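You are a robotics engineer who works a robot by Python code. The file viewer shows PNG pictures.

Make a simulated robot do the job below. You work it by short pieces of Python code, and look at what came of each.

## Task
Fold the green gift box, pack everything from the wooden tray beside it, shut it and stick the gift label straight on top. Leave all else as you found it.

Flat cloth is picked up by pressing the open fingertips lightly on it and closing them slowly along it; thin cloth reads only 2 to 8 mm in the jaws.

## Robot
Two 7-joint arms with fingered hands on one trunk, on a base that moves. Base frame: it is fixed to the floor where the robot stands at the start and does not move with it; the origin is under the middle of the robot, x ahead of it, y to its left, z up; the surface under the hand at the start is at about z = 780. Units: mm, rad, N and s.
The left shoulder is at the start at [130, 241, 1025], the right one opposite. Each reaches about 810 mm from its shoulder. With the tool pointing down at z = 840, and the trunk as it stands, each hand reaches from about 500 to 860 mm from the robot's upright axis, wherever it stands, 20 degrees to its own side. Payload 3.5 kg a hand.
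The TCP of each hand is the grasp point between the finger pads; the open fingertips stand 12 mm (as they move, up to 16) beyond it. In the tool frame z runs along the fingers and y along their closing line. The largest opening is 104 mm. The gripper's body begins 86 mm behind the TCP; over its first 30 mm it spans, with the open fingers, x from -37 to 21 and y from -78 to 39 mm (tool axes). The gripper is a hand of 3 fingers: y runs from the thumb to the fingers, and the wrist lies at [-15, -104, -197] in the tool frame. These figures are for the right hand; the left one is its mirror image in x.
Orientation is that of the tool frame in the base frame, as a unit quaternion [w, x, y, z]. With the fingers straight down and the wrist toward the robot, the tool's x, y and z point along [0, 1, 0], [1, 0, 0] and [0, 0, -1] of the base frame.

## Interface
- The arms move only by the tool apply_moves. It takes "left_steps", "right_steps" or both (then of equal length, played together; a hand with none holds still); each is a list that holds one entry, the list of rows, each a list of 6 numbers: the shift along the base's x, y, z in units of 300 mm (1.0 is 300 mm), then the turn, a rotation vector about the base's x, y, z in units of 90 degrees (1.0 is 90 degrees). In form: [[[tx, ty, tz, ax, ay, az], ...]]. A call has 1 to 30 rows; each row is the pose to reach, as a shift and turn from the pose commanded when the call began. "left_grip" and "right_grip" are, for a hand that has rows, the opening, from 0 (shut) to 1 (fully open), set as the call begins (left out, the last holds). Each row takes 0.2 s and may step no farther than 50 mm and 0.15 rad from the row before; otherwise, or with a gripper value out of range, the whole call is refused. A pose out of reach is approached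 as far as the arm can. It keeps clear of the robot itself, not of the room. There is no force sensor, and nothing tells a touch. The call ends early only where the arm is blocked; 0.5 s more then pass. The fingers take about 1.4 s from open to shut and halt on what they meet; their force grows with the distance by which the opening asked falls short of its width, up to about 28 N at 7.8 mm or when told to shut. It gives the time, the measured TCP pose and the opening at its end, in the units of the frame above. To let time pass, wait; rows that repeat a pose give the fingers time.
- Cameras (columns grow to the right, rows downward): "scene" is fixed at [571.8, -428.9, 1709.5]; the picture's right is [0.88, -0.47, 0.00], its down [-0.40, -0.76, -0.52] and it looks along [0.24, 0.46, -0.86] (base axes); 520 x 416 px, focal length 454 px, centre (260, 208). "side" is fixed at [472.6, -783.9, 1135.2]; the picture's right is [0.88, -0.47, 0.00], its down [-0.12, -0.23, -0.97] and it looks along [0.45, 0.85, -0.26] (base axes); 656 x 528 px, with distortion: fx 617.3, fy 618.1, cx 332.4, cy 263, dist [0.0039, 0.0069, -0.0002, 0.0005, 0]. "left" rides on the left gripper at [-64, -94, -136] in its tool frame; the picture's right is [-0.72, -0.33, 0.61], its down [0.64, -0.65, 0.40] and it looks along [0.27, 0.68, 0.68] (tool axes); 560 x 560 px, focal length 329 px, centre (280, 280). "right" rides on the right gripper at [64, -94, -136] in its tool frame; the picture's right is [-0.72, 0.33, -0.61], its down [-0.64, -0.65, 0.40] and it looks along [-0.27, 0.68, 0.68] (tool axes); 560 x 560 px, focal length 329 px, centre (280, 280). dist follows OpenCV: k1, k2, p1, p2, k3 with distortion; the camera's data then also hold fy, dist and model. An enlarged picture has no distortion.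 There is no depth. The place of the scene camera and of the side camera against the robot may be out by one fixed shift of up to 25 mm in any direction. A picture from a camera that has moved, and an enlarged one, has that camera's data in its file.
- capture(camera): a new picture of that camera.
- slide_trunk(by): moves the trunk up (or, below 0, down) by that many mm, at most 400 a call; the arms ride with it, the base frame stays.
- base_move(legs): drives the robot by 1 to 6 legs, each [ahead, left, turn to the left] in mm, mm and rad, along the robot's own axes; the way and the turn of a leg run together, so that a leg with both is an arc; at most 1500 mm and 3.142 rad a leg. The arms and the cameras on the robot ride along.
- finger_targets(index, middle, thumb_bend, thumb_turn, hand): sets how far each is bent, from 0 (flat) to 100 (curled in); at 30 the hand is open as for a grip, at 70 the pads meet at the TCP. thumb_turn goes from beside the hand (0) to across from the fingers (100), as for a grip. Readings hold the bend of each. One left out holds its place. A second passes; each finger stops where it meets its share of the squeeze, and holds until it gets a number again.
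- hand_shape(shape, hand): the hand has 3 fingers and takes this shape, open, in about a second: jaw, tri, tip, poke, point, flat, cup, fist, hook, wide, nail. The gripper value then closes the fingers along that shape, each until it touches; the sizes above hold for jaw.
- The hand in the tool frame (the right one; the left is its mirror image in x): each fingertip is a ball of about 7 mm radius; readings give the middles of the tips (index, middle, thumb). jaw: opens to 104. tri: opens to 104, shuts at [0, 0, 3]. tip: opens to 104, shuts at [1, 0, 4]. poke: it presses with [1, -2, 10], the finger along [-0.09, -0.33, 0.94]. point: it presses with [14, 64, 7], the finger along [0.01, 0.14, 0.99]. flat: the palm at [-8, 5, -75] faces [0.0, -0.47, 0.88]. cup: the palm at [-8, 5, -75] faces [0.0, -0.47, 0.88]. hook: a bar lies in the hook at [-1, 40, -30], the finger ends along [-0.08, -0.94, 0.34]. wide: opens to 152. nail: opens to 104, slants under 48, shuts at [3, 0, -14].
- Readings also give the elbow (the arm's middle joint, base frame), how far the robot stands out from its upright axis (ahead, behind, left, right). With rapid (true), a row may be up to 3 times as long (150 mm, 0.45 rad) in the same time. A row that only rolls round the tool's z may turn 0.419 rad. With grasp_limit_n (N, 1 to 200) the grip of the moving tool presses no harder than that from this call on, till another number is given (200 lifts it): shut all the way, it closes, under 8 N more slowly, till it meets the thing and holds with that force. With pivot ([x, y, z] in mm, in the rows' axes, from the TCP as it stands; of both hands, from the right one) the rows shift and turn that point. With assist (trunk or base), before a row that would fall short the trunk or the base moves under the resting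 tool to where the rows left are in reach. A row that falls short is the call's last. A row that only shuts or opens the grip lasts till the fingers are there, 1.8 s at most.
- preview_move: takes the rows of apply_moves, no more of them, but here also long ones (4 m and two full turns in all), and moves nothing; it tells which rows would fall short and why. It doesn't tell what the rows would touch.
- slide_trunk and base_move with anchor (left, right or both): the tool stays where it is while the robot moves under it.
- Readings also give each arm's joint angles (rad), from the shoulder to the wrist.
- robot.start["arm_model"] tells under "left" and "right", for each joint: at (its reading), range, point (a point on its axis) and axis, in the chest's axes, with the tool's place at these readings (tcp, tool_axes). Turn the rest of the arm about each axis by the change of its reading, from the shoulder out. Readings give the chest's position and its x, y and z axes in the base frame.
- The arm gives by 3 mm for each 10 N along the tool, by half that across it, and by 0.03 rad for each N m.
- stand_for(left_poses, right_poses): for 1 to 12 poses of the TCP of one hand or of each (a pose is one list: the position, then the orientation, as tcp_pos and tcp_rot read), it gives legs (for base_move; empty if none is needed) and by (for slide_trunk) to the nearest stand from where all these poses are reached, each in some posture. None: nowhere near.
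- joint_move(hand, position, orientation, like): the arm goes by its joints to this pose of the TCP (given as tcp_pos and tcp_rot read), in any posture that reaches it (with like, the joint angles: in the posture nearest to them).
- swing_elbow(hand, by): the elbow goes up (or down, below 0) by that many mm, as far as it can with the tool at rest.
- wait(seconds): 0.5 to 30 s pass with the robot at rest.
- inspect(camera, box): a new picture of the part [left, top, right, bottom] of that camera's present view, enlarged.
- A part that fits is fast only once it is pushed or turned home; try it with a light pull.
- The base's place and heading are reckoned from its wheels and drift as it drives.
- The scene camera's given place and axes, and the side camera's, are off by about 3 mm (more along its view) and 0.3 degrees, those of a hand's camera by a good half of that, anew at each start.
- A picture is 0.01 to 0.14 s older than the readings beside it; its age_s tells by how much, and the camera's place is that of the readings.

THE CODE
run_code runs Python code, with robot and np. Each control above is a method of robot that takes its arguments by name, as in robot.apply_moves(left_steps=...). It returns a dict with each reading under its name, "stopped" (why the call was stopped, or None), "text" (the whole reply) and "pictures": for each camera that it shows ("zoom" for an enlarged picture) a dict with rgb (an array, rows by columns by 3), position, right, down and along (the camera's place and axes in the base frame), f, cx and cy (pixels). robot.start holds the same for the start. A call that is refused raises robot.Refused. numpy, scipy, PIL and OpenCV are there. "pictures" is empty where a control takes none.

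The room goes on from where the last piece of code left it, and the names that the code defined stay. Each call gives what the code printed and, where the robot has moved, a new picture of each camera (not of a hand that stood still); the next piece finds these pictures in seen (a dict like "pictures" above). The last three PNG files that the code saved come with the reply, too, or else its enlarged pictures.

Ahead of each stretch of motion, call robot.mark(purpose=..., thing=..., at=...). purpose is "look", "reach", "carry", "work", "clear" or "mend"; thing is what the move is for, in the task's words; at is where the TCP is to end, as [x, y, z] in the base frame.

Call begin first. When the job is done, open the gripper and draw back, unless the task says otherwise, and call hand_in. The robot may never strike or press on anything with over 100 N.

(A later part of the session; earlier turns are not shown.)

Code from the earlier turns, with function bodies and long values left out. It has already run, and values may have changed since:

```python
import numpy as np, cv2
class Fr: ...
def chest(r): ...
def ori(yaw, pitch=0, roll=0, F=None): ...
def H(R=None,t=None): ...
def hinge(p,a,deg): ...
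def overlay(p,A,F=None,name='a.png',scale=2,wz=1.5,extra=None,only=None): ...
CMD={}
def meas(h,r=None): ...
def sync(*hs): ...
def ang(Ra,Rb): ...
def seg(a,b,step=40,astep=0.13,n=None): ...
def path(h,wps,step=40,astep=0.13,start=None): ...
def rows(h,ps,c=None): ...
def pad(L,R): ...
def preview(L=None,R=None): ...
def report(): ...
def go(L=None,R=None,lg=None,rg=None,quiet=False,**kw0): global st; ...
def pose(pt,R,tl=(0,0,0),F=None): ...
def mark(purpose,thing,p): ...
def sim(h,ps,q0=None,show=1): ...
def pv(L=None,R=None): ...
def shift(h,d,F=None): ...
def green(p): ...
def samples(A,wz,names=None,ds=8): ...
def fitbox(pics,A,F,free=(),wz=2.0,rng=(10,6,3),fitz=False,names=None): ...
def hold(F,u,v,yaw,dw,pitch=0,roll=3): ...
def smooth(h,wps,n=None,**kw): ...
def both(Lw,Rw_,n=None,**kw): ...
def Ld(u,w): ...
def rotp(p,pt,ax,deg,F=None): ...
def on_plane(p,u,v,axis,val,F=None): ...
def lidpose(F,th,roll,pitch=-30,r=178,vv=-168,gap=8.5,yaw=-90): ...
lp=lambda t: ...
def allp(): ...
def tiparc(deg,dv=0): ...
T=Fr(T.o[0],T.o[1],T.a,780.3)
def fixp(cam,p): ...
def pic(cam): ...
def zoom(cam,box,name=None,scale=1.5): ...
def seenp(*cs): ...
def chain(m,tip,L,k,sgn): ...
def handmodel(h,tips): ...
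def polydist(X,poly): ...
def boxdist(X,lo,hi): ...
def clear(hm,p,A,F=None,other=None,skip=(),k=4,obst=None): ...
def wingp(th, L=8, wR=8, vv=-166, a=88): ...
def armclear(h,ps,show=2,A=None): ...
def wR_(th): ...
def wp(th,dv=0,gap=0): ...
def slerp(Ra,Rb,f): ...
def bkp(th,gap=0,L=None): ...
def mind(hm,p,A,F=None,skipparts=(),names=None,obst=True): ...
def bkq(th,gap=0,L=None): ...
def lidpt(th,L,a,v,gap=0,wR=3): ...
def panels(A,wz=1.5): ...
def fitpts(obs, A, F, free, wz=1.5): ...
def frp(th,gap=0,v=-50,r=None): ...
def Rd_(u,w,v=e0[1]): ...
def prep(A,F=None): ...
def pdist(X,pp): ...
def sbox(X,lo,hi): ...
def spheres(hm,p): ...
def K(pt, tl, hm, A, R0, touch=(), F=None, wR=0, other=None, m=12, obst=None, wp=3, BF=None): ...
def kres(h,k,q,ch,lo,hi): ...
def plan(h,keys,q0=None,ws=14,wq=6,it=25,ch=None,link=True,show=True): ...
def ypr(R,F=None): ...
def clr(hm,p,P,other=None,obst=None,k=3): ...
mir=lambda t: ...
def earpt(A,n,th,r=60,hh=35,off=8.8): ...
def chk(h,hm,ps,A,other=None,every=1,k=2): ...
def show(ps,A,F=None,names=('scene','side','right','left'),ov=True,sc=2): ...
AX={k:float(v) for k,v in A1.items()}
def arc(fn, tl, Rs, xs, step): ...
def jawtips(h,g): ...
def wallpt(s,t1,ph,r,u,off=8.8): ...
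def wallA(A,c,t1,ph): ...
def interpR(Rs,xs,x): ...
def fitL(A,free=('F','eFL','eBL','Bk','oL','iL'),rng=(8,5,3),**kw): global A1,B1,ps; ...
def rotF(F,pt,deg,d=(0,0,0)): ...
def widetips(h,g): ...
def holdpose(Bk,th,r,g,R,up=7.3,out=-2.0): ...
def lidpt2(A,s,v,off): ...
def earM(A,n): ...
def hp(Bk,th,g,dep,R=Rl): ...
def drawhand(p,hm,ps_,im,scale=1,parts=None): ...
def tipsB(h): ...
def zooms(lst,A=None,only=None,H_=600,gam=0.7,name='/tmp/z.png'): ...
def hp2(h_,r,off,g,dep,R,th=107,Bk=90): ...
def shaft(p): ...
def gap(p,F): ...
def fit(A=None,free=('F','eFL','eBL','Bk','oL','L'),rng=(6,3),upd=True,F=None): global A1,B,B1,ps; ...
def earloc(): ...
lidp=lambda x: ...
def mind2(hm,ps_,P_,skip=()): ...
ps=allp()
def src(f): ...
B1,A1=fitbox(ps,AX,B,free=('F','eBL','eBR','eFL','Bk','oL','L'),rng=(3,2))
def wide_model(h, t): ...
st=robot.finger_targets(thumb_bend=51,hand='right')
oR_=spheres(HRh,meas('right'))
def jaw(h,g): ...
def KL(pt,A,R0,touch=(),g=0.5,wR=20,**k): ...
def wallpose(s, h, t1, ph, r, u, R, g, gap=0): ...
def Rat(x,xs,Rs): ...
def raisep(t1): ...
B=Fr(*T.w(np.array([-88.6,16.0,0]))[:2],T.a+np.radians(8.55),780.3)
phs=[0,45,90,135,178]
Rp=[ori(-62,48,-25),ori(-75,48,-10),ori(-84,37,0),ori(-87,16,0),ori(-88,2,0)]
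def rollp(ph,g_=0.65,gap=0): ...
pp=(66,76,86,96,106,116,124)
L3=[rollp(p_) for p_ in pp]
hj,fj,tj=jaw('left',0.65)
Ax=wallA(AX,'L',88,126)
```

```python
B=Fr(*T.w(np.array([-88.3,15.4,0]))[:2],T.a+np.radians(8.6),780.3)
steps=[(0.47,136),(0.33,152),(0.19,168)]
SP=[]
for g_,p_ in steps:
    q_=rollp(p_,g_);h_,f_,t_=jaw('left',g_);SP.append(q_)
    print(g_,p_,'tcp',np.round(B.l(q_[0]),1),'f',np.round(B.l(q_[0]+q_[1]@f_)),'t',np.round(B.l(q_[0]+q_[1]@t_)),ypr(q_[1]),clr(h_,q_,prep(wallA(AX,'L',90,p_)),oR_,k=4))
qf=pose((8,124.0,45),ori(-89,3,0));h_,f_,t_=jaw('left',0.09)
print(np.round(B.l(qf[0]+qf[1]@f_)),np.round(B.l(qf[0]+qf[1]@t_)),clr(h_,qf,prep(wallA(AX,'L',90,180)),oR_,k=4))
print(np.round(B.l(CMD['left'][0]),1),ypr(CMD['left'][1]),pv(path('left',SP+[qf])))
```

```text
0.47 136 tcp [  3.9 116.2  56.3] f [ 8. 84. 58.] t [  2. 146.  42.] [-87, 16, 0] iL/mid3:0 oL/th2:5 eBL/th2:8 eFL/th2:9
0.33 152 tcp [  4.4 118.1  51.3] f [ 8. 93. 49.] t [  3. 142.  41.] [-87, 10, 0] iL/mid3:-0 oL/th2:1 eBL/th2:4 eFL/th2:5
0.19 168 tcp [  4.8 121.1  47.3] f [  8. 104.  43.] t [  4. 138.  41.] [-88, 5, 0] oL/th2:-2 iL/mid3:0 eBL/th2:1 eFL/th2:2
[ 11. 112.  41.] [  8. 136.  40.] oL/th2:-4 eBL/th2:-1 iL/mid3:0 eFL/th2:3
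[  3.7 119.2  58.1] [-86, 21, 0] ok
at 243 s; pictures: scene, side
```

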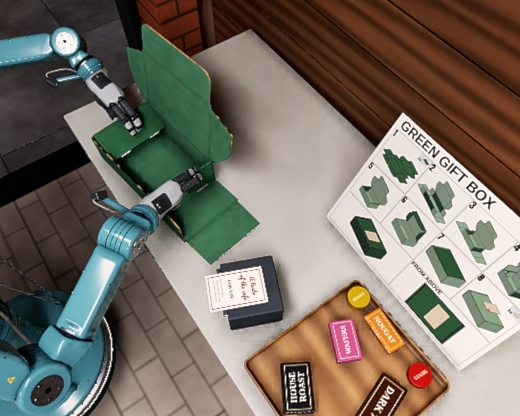

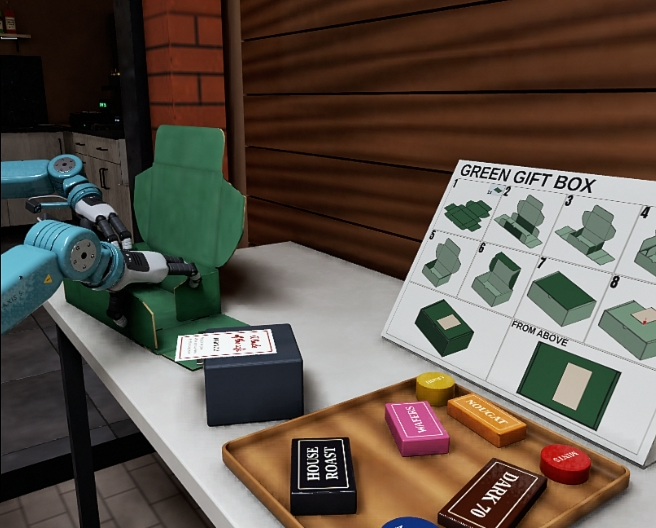

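```python
qf=pose((7,123.8,45),ori(-89,6,0))
L4=[(SP[0][0]+B.R@np.array([0,1.5,0]),SP[0][1]),(SP[1][0]+B.R@np.array([0,1.5,0]),SP[1][1]),(SP[2][0]+B.R@np.array([0,1,0]),slerp(SP[1][1],qf[1],0.7)),qf]
mark('work','left inner wall of the gift box',qf)
go(L4,lg=0.04)
print(st['text'][:200])
Ax=wallA(AX,'L',90,180)
fit(Ax,free=('F','Bk','L','oL'),rng=(4,2))
zs=zooms([('scene',[85,100,175,175]),('left',[130,100,480,450]),('right',[0,140,150,340])],H_=620,gam=0.6,name='/tmp/z4.png')
```

```text
["left joints allow a turn about the tool's z of: [0.873, -3.665]"]
l tcp [  7.7 123.9  46.3] meas-cmd [0.7 0.1 1.3] rot [-0.3  0.2  0. ] open 43.7 q [1.11, 0.56, -0.96, 1.26, 1.62, -1.16, -1.0]
   tips [[2.1, 82.7, 47.0], [19.3, 81.8, 46.9], [6.6, 137.3, 42.2]] [44.0, 43.0, 66.0, 100.0]
r tcp [-44.6 -90.7  54. ] meas-cmd [1.1 0.2 8. ] rot [-0.5 -1.9 -0.3] open 117.9 q [0.38, 0.34, -0.38, 1.87, 0.54, -0.9, 0.75]
   tips [[33.9, -114.0, 80.3], [31.6, -125.5, 67.9], [-90.4, -117.1, 30.4]] [13.0, 16.0, 11.0, 100.0]
time: 244.4
left_tcp_pos: [630.2, 412.0, 826.6]
left_tcp_rot: [0.055, 0.987, 0.148, 0.006]
left_opening: 43.7
left_shape: jaw
left_bend: [44.0, 43.0, 66.0, 100.0]
left_fingertips: [[-6.3, 40.9, 3.9], 
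n [150, 188, 389, 316] med 0.76 in T [-87.5  15.6   0. ] 8.62 {'F': np.float64(88.1), 'Bk': np.float64(92.8), 'L': np.float64(-12.1), 'oL': np.float64(84.4)}
at 244 s; pictures: scene, left, side
```

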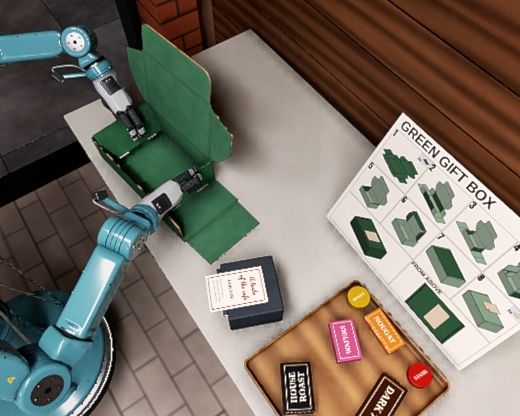

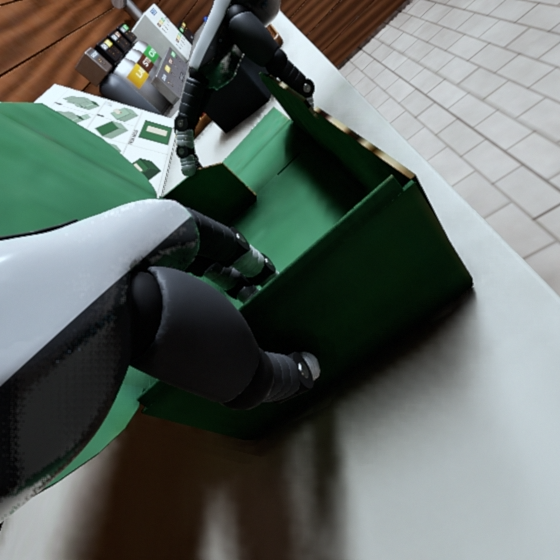

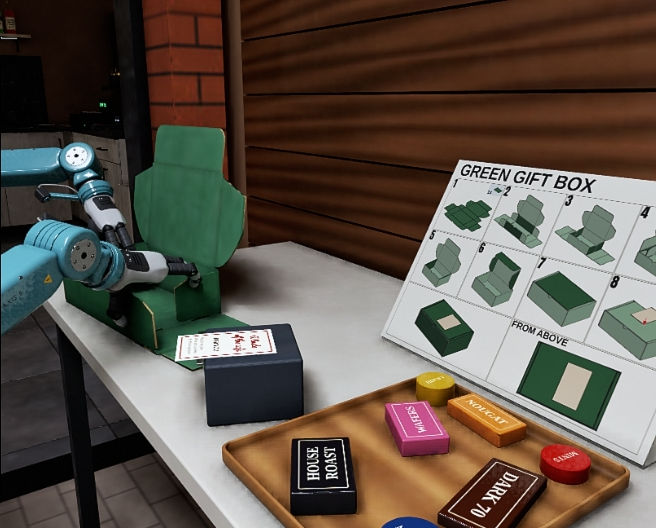

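View /tmp/z4.png

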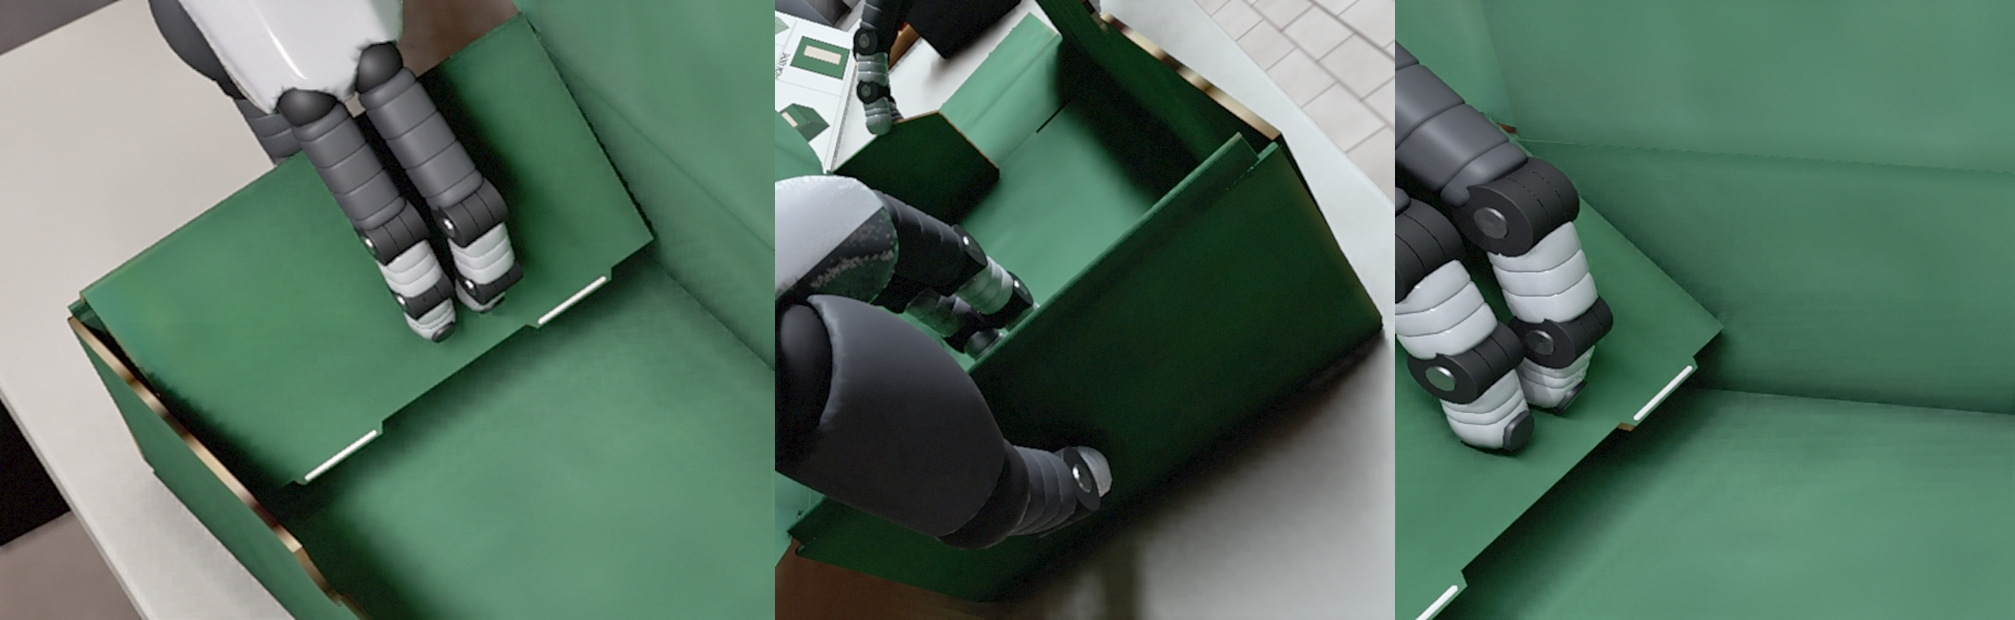

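```python
st=robot.wait(seconds=0.5);report();print(st['left_fingertips'])
```

```text
l tcp [  7.8 124.2  45.7] meas-cmd [1.6 0.4 0.7] rot [-0.1  0.2  0. ] open 43.4 q [1.11, 0.56, -0.96, 1.26, 1.62, -1.16, -1.0]
   tips [[1.8, 87.1, 45.6], [19.0, 85.1, 46.0], [7.7, 137.7, 42.6]] [47.0, 45.0, 64.0, 100.0]
r tcp [-45.5 -90.8  54. ] meas-cmd [1.1 0.2 8. ] rot [-0.5 -1.9 -0.3] open 117.9 q [0.38, 0.34, -0.38, 1.87, 0.53, -0.9, 0.75]
   tips [[33.0, -114.1, 80.3], [30.8, -125.6, 67.9], [-91.3, -117.1, 30.4]] [13.0, 16.0, 11.0, 100.0]
[[-6.7, 36.7, 4.1], [10.5, 39.1, 3.8], [0.1, -13.8, 1.6]]
at 245 s; pictures: scene, side
```

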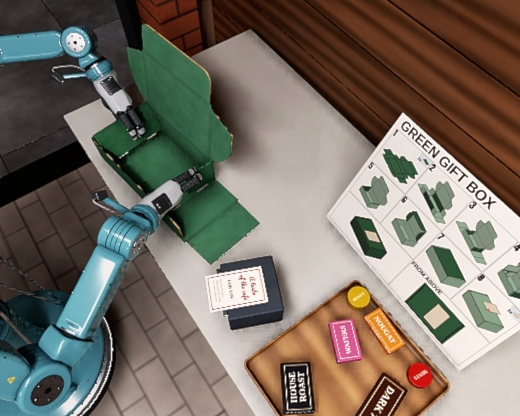

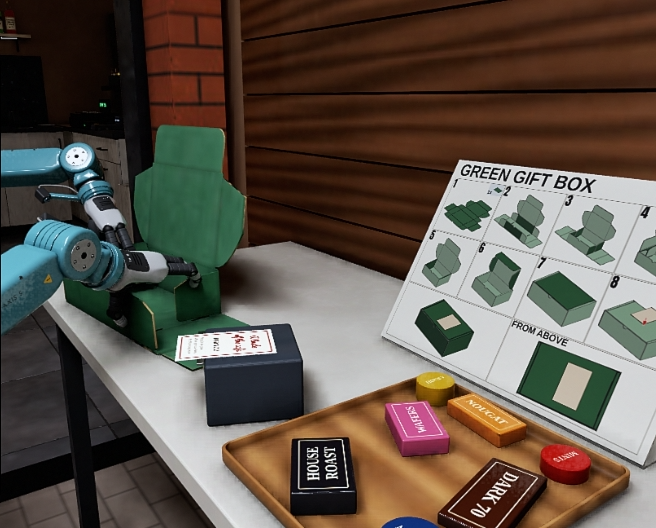

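```python
st=robot.finger_targets(index=68,middle=68,hand='left');report();print(st['left_fingertips']);print([l for l in st['text'].split('\n') if not l.startswith(('time','left_','right_','trunk travel','robot x','stands out','chest'))])
zs=zooms([('scene',[85,100,175,175]),('left',[130,100,480,450]),('right',[0,140,150,340])],H_=620,gam=0.6,name='/tmp/z5.png')
```

```text
l tcp [  7.9 124.3  45.8] meas-cmd [1.6 0.5 0.8] rot [-0.1 -0.   0.1] open 20.9 q [1.11, 0.56, -0.96, 1.25, 1.62, -1.16, -1.0]
   tips [[2.9, 102.2, 44.6], [21.4, 102.0, 39.2], [7.7, 137.1, 43.5]] [59.0, 55.0, 63.0, 100.0]
r tcp [-45.5 -90.8  54. ] meas-cmd [1.1 0.2 8. ] rot [-0.5 -1.9 -0.3] open 117.9 q [0.38, 0.34, -0.38, 1.87, 0.53, -0.9, 0.75]
   tips [[33.0, -114.1, 80.3], [30.8, -125.6, 67.9], [-91.3, -117.1, 30.4]] [13.0, 16.0, 11.0, 100.0]
[[-5.3, 21.7, 3.5], [13.1, 21.7, 9.0], [0.1, -13.0, 0.9]]
[]
at 246 s; pictures: scene, left, side
```

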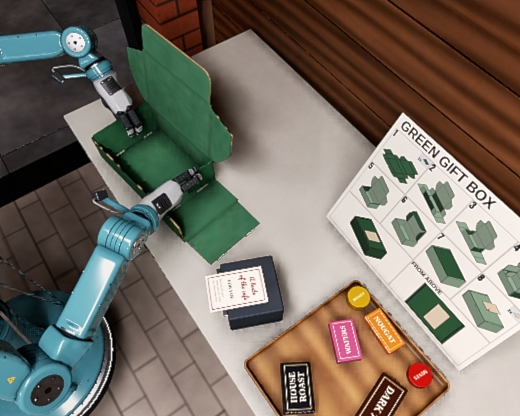

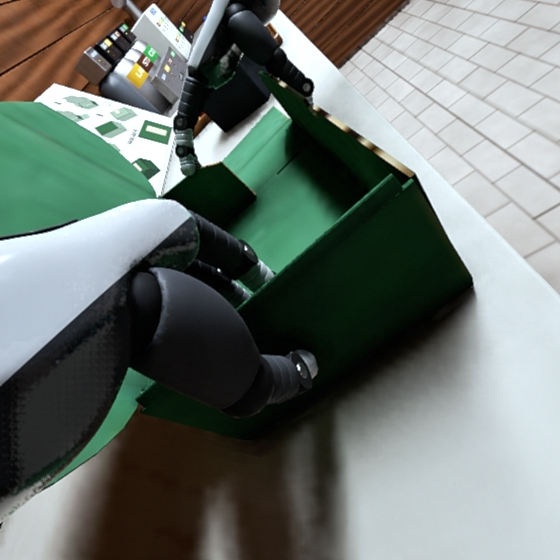

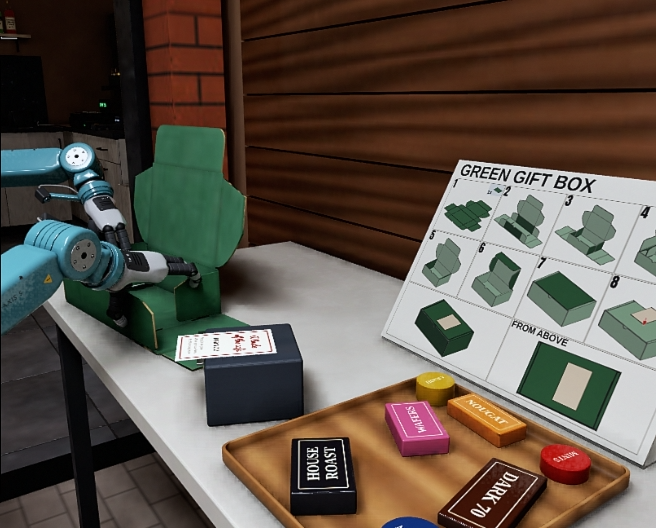

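View /tmp/z5.png

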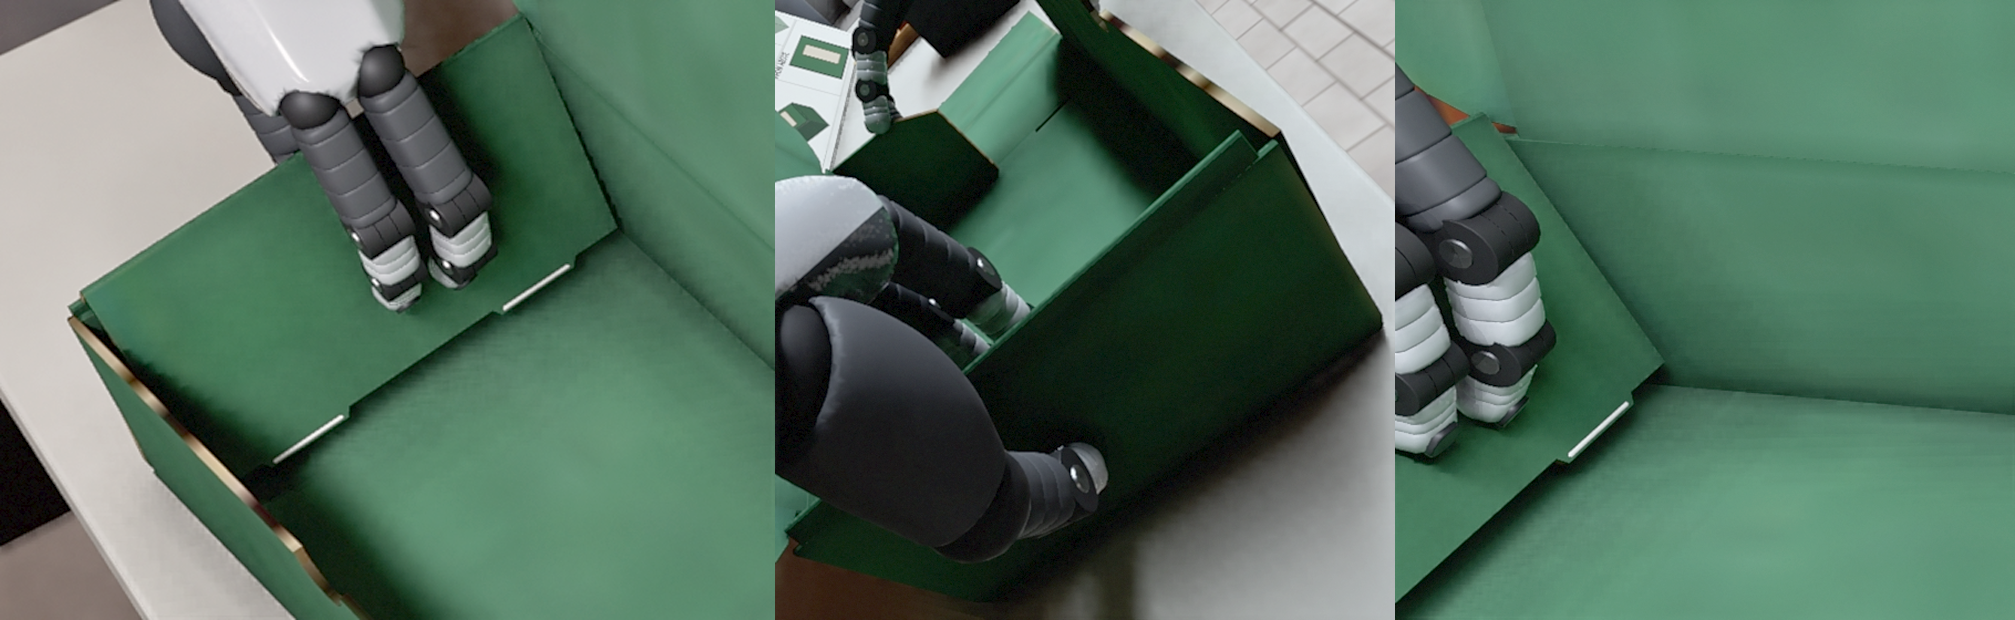

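```python
def extra(): print([l for l in st['text'].split('\n') if not l.startswith(('time','left_','right_','trunk travel','robot x','stands out','chest'))])
st=robot.finger_targets(index=70,middle=70,hand='left');report();print(st['left_fingertips']);extra()
zs=zooms([('scene',[85,100,175,175]),('left',[130,100,480,450]),('right',[0,140,150,340])],H_=620,gam=0.6,name='/tmp/z5.png')
```

```text
l tcp [  7.  123.2  45.5] meas-cmd [ 0.8 -0.5  0.5] rot [-0.2  0.1  0.3] open 16.3 q [1.11, 0.56, -0.96, 1.26, 1.62, -1.16, -1.0]
   tips [[0.9, 107.1, 40.3], [18.9, 106.5, 41.4], [5.9, 137.8, 42.3]] [60.0, 61.0, 62.0, 100.0]
r tcp [-45.5 -90.8  53.9] meas-cmd [1.1 0.2 7.9] rot [-0.3 -2.  -0.4] open 117.7 q [0.38, 0.34, -0.38, 1.87, 0.53, -0.9, 0.74]
   tips [[33.0, -114.3, 80.2], [30.7, -125.7, 67.7], [-91.3, -117.0, 30.2]] [13.0, 16.0, 11.0, 100.0]
[[-6.5, 15.3, 6.9], [11.5, 16.4, 5.9], [-0.8, -14.8, 1.6]]
[]
at 247 s; pictures: scene, left, side
```

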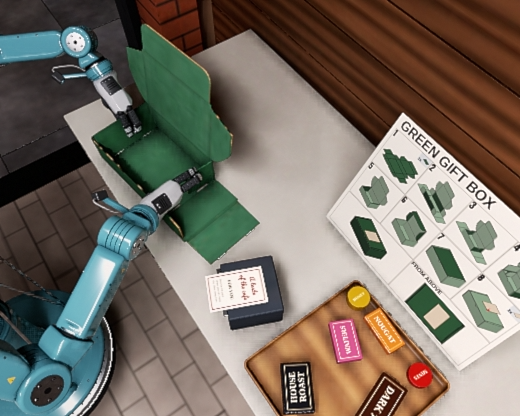

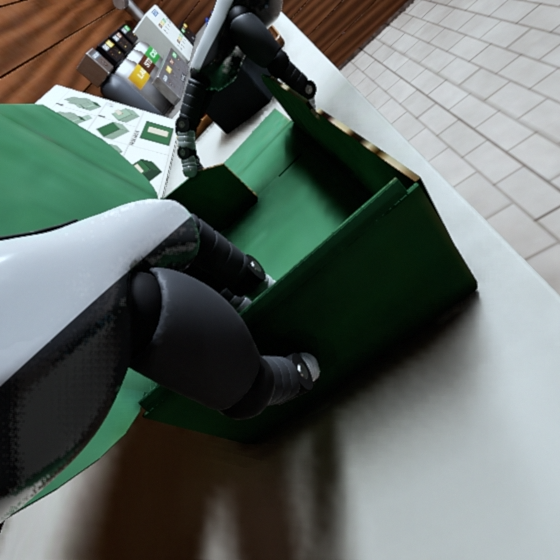

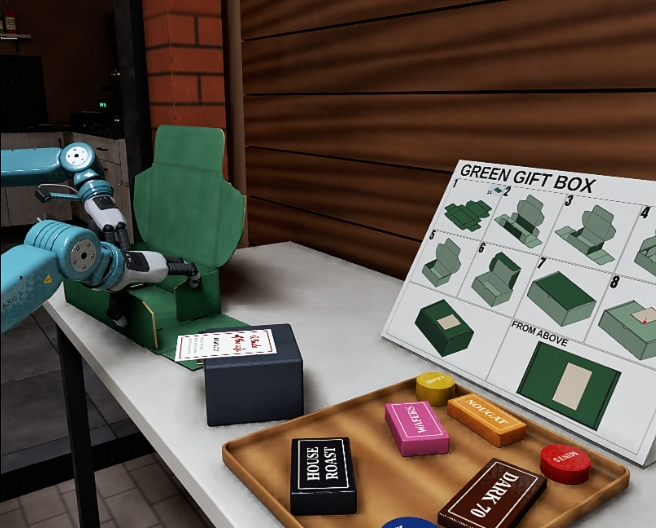

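View /tmp/z5.png

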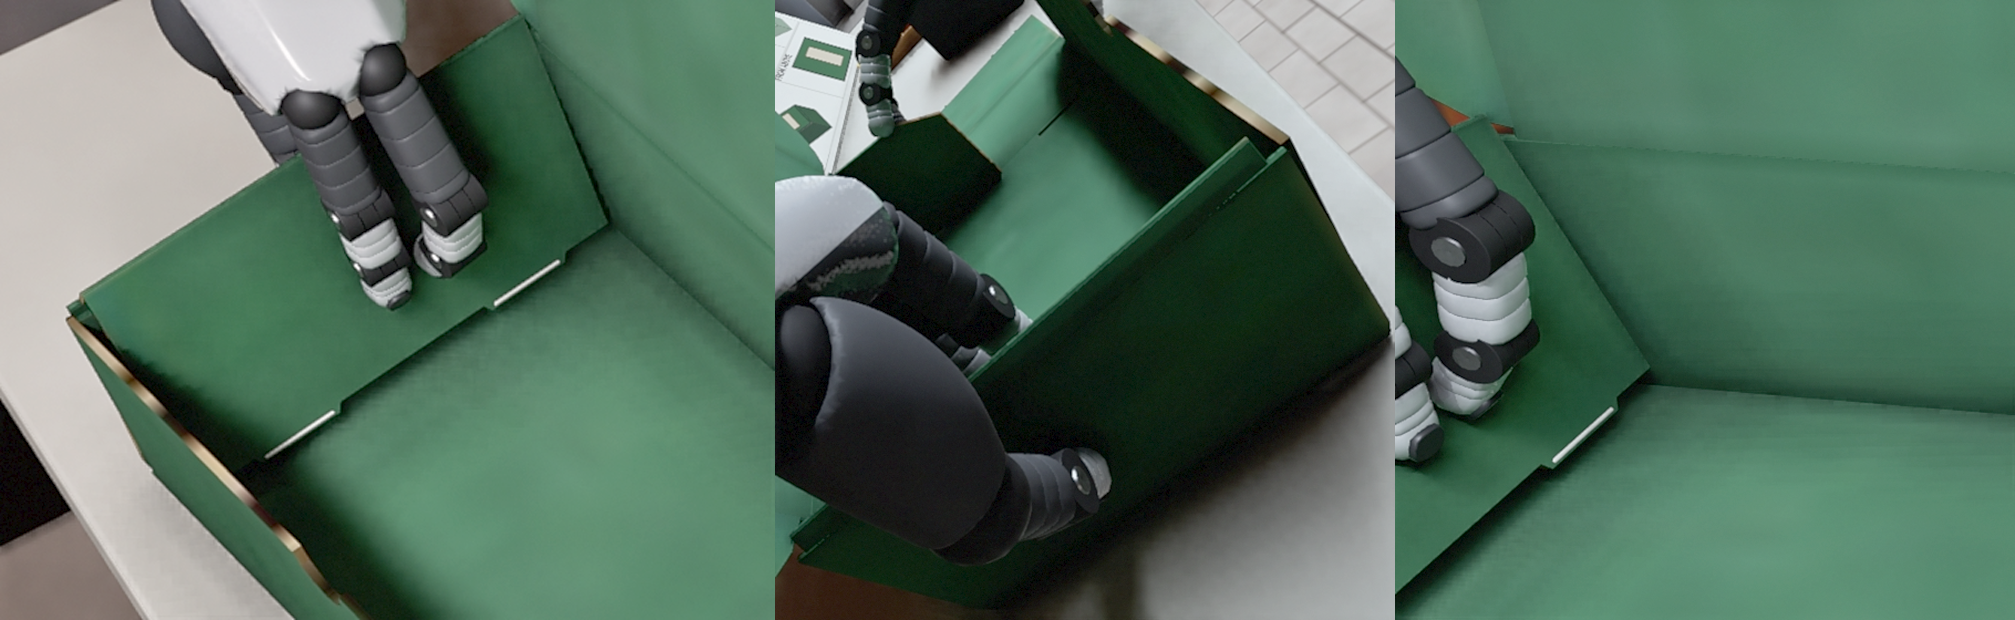

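```python
zs=zooms([('right',[15,265,85,335]),('scene',[108,140,138,170]),('left',[360,155,440,235]),('scene',[88,128,112,152])],H_=520,gam=0.55,name='/tmp/z6.png')
ps=allp()
for t1,s_,i_ in((88,60,110),(88,85,85)):
    Ax={**AX,'oL':t1,'sL':s_,'iL':i_,'eFL':90,'eBL':90}
    _,Aq=fitbox(ps,Ax,B,free=('F','oL','sL','iL'),rng=(3,2))
```

```text
n [139, 214, 396, 336] med 0.78 in T [-87.7  16.8   0. ] 8.75 {'F': np.float64(88.0), 'oL': np.float64(88.9), 'sL': np.float64(36.7), 'iL': np.float64(131.2)}
n [139, 213, 396, 336] med 0.78 in T [-87.7  16.8   0. ] 8.75 {'F': np.float64(88.0), 'oL': np.float64(88.8), 'sL': np.float64(37.4), 'iL': np.float64(130.6)}
at 247 s; pictures: none, as the robot has not moved
```

View /tmp/z6.png

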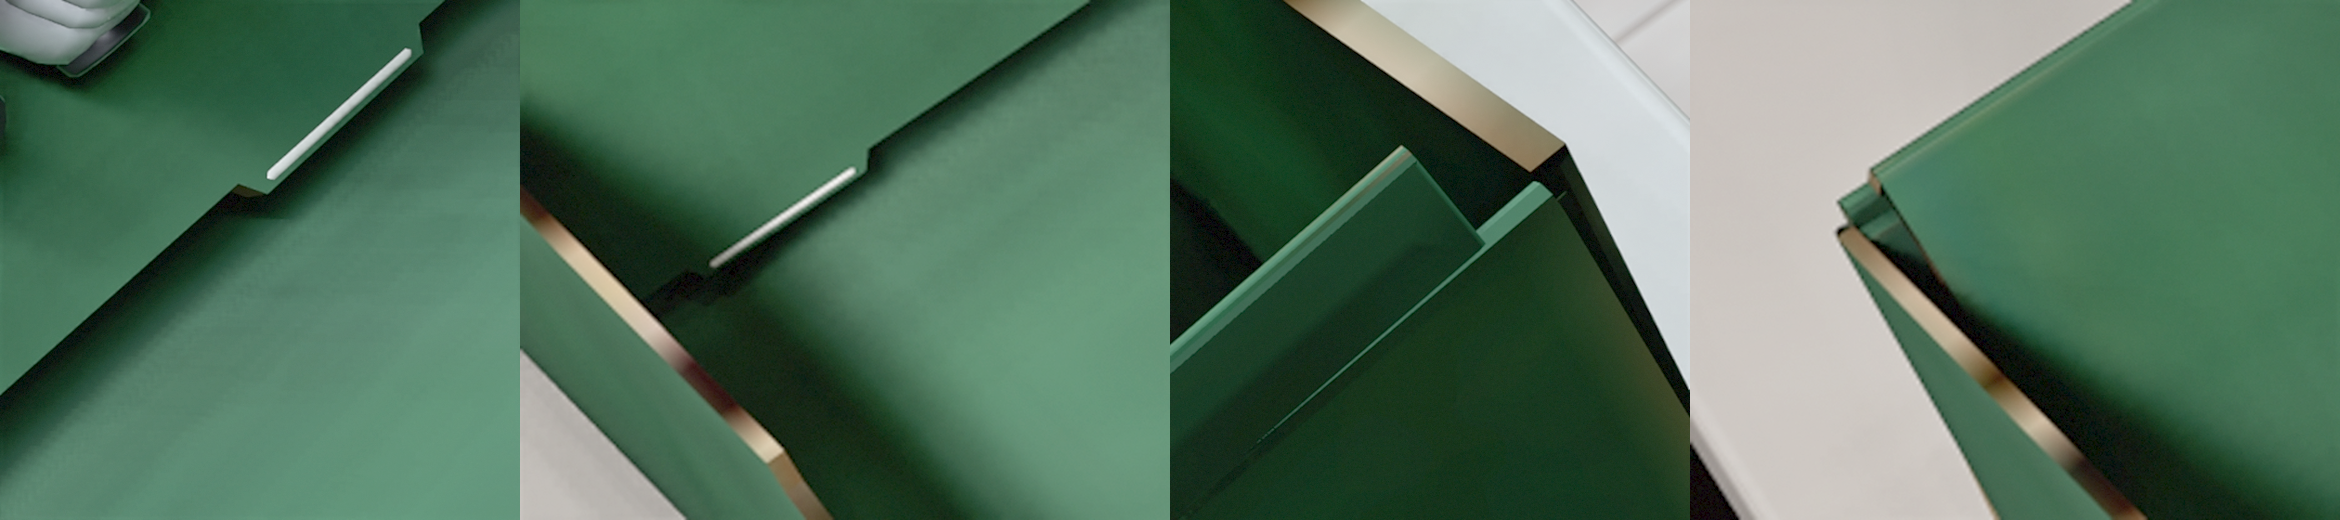

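```python
c=CMD['left'];print(np.round(B.l(c[0]),1),ypr(c[1]))
tl0=np.array(st['left_fingertips'][2]);pt=B.l(c[0]+c[1]@tl0)
L5=[pose(pt+[0,0,-3*k],ori(-89,6-2*k,0),tl0) for k in(1,2,3)]
mark('work','left inner wall of the gift box',L5[-1])
go(L5);print(st['left_fingertips']);extra()
zs=zooms([('right',[0,200,120,340]),('scene',[85,100,175,175]),('left',[340,135,460,255])],H_=560,gam=0.55,name='/tmp/z6.png')
ps=allp();_,Aq=fitbox(ps,{**AX,'oL':89,'sL':60,'iL':112,'eFL':90,'eBL':90},B,free=('F','oL','sL','iL'),rng=(4,2))
```

```text
[  6.2 123.7  45. ] [-89, 6, 0]
["left joints allow a turn about the tool's z of: [0.698, -3.491]"]
l tcp [  8.5 120.8  41.5] meas-cmd [ 2.3 -2.6  7. ] rot [-0.6 -0.2  0. ] open 13.6 q [1.15, 0.53, -1.01, 1.25, 1.54, -1.19, -0.93]
   tips [[2.3, 108.5, 36.0], [19.9, 107.2, 38.1], [7.7, 136.1, 39.1]] [62.0, 66.0, 61.0, 100.0]
r tcp [-45.8 -90.8  53.9] meas-cmd [0.8 0.2 7.9] rot [-0.3 -1.8 -0.3] open 117.7 q [0.39, 0.34, -0.38, 1.87, 0.54, -0.9, 0.74]
   tips [[32.7, -114.3, 79.9], [30.5, -125.7, 67.5], [-91.3, -117.3, 29.8]] [13.0, 16.0, 12.0, 100.0]
[[-6.5, 12.2, 5.6], [11.1, 13.8, 3.6], [-0.6, -15.3, 2.2]]
["left joints allow a turn about the tool's z of: [0.698, -3.491]"]
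n [137, 214, 413, 337] med 0.66 in T [-87.5  17.9  -0. ] 8.74 {'F': np.float64(87.8), 'oL': np.float64(89.4), 'sL': np.float64(41.8), 'iL': np.float64(129.7)}
at 248 s; pictures: scene, left, side, z6.png
```

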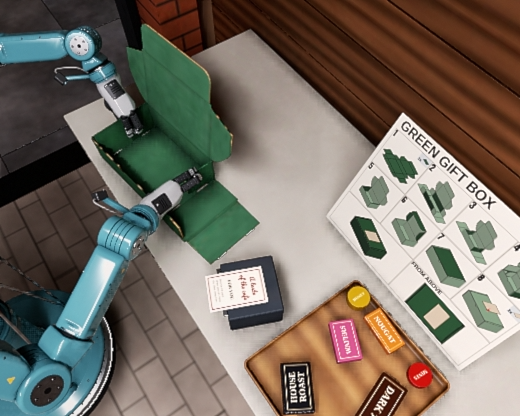

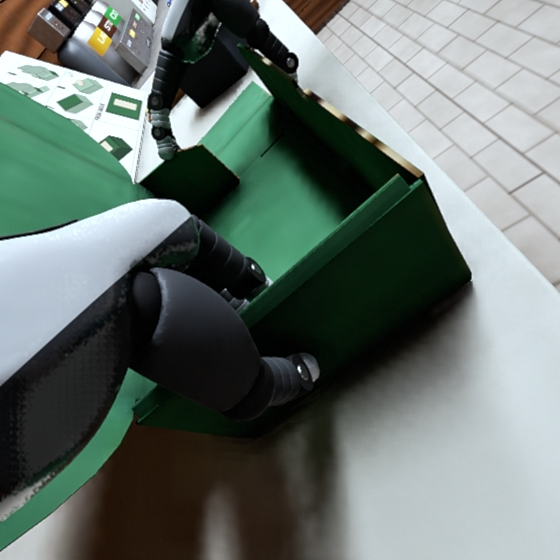

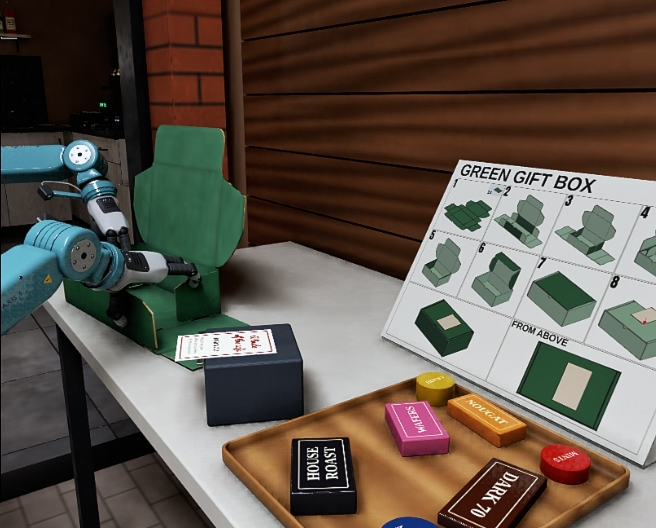

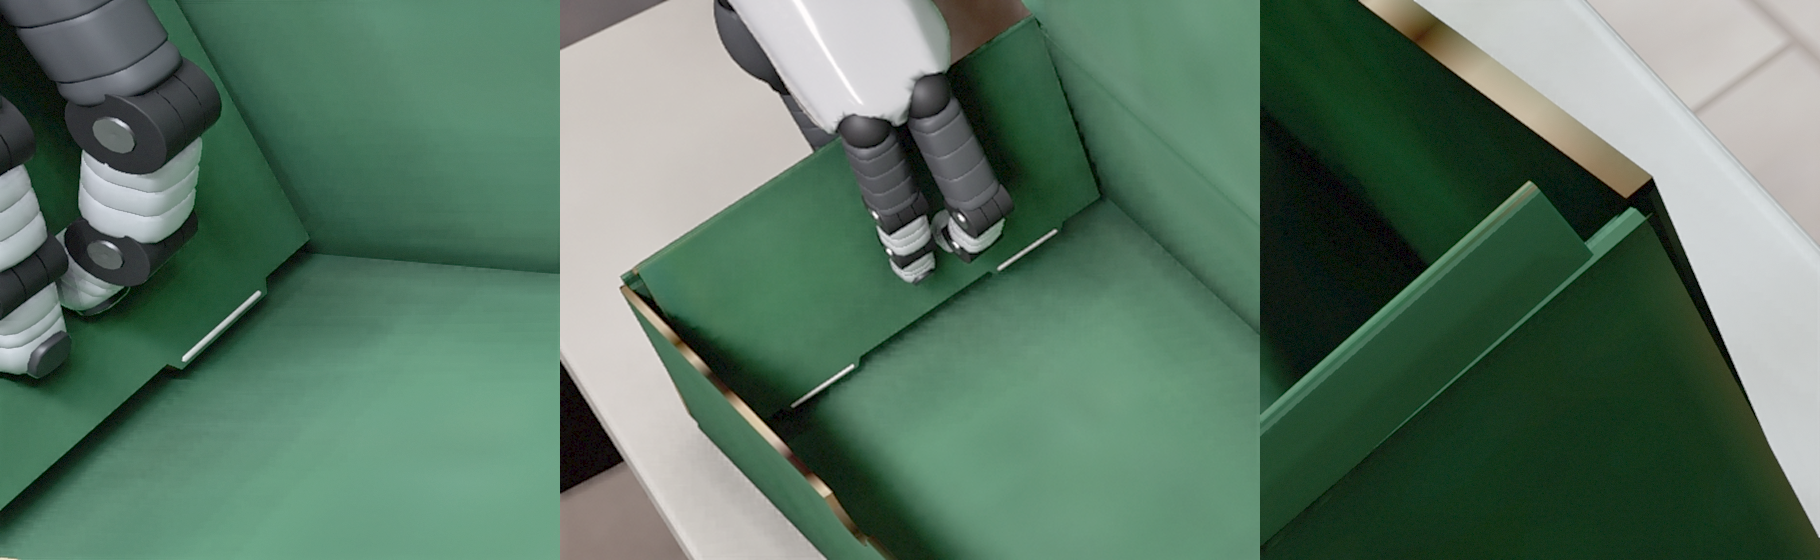

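View /tmp/z6.png

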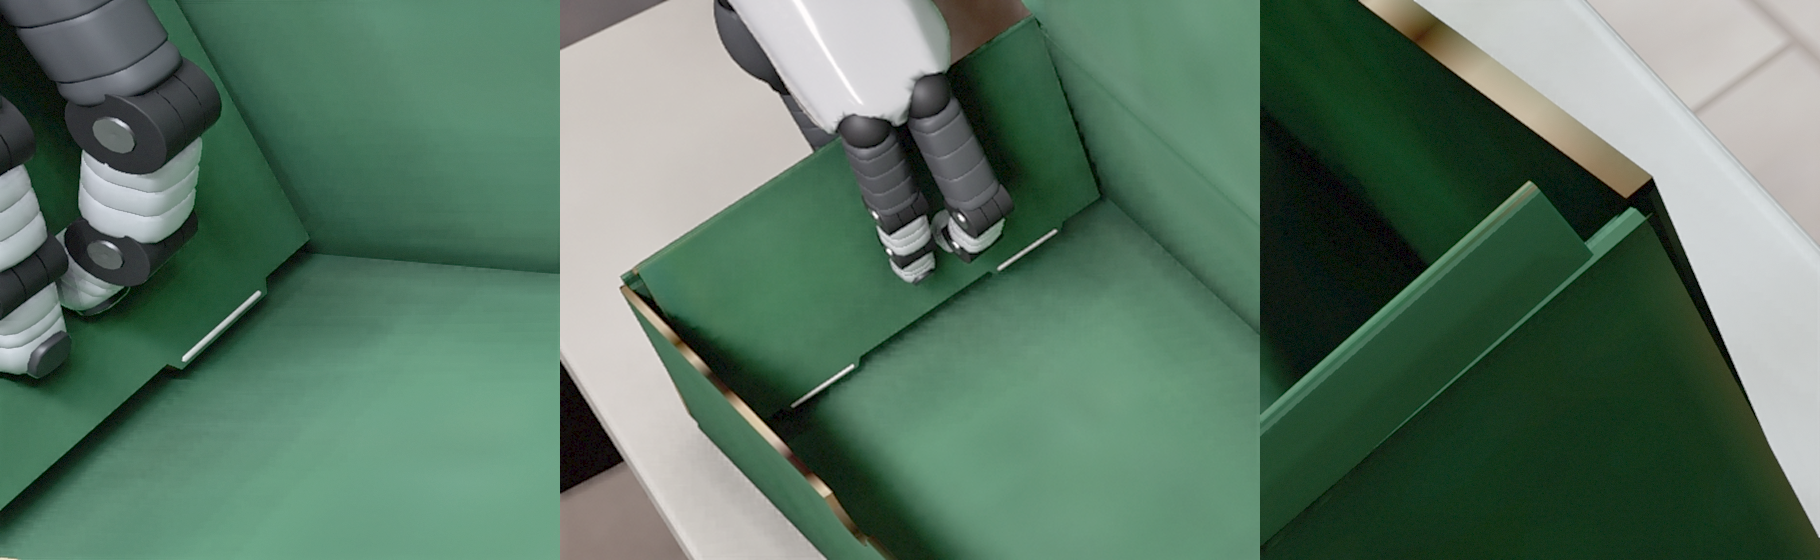

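```python
c=CMD['left'];tl0=np.array(st['left_fingertips'][2]);pt=B.l(c[0]+c[1]@tl0)
L5=[pose(pt+[0.3*k,-0.3*k,-3*k],ori(-89,0-1.3*k,0),tl0) for k in(1,2,3)]
go(L5);print(st['left_fingertips']);extra()
zs=zooms([('right',[0,200,120,340]),('scene',[85,100,175,175]),('left',[340,115,470,245])],H_=560,gam=0.55,name='/tmp/z7.png')
ps=allp();_,Aq=fitbox(ps,{**AX,'oL':89,'sL':60,'iL':115,'eFL':90,'eBL':90},B,free=('F','oL','sL','iL'),rng=(4,2))
```

```text
["left joints allow a turn about the tool's z of: [0.698, -3.316]"]
l tcp [  8.6 120.   32.2] meas-cmd [ 1.5 -2.5  7.8] rot [-0.7 -0.   0.1] open 13.2 q [1.18, 0.5, -1.05, 1.22, 1.49, -1.2, -0.9]
   tips [[2.4, 108.8, 25.4], [19.6, 108.2, 27.5], [7.7, 136.1, 31.8]] [63.0, 67.0, 62.0, 100.0]
r tcp [-45.8 -90.8  53.9] meas-cmd [0.8 0.2 7.9] rot [-0.3 -1.8 -0.3] open 117.9 q [0.39, 0.34, -0.38, 1.87, 0.54, -0.9, 0.74]
   tips [[32.7, -114.3, 79.9], [30.5, -125.7, 67.5], [-91.3, -117.3, 29.8]] [13.0, 16.0, 12.0, 100.0]
[[-6.4, 11.4, 6.2], [10.8, 12.2, 4.0], [-0.6, -16.1, 1.3]]
["left joints allow a turn about the tool's z of: [0.698, -3.316]"]
n [150, 202, 415, 332] med 0.76 in T [-87.4  16.3  -0. ] 8.72 {'F': np.float64(88.6), 'oL': np.float64(89.2), 'sL': np.float64(45.8), 'iL': np.float64(128.3)}
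at 249 s; pictures: scene, left, side, z7.png
```

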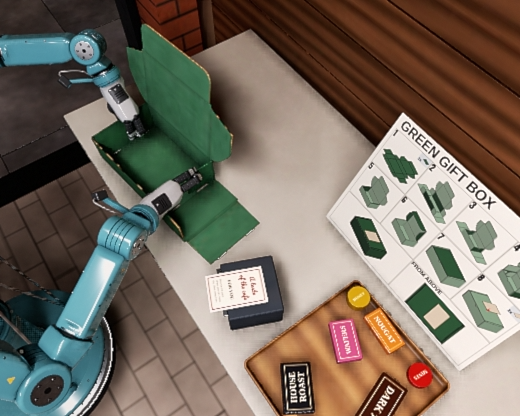

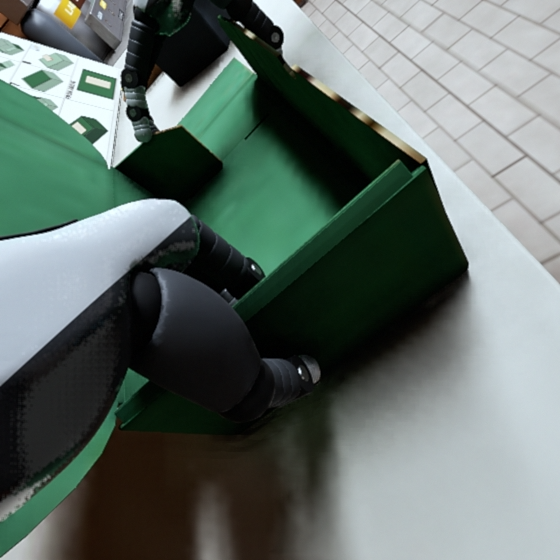

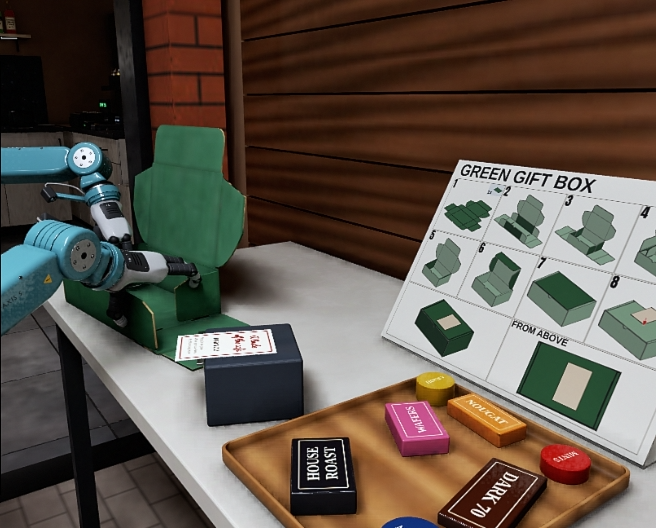

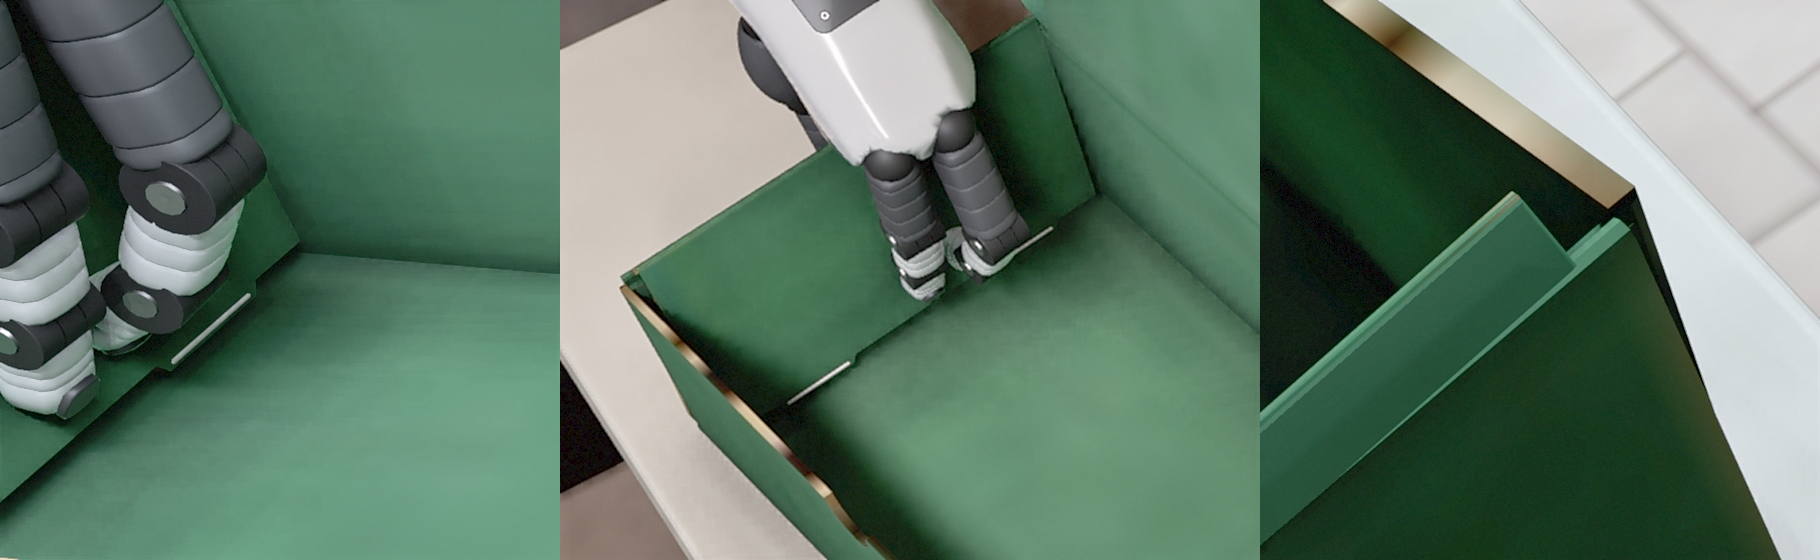

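```python
c=CMD['left'];tl0=np.array(st['left_fingertips'][2]);pt=B.l(c[0]+c[1]@tl0)
L5=[pose(pt+[0,0,-1.0],ori(-89,-4,0),tl0),pose(pt+[0,0,-2.0],ori(-89,-4,0),tl0),pose(pt+[0,0,-5.0],ori(-89,-4,0),tl0),pose(pt+[0,0,-9.0],ori(-89,-4,0),tl0)]
go(L5,lg=0.0);print(st['left_fingertips']);extra()
zs=zooms([('right',[0,200,120,340]),('scene',[85,100,175,175]),('left',[340,105,480,245])],H_=560,gam=0.55,name='/tmp/z8.png')
ps=allp();_,Aq=fitbox(ps,{**AX,'oL':89,'sL':60,'iL':118,'eFL':90,'eBL':90},B,free=('F','oL','sL','iL'),rng=(4,2))
```

```text
["left joints allow a turn about the tool's z of: [0.698, -3.316]"]
l tcp [  8.  122.5  27.4] meas-cmd [ 0.9  0.1 12. ] rot [-0.5 -0.1  0.1] open 7.0 q [1.17, 0.5, -1.05, 1.2, 1.48, -1.2, -0.91]
   tips [[2.2, 117.6, 23.1], [17.8, 116.7, 25.0], [8.2, 135.0, 26.1]] [70.0, 71.0, 63.0, 100.0]
r tcp [-44.6 -90.   53.1] meas-cmd [1.9 1.  7.1] rot [-0.4 -1.9 -0.3] open 117.2 q [0.39, 0.34, -0.38, 1.87, 0.54, -0.9, 0.74]
   tips [[33.4, -113.6, 78.8], [31.6, -124.9, 66.9], [-90.1, -116.5, 29.0]] [13.0, 16.0, 12.0, 100.0]
[[-5.9, 5.1, 4.0], [9.7, 6.2, 2.0], [0.5, -12.3, 2.0]]
["left joints allow a turn about the tool's z of: [0.698, -3.316]"]
n [152, 187, 415, 329] med 0.75 in T [-87.4  16.7   0. ] 8.68 {'F': np.float64(88.3), 'oL': np.float64(88.3), 'sL': np.float64(58.7), 'iL': np.float64(117.7)}
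at 250 s; pictures: scene, left, side, z8.png
```

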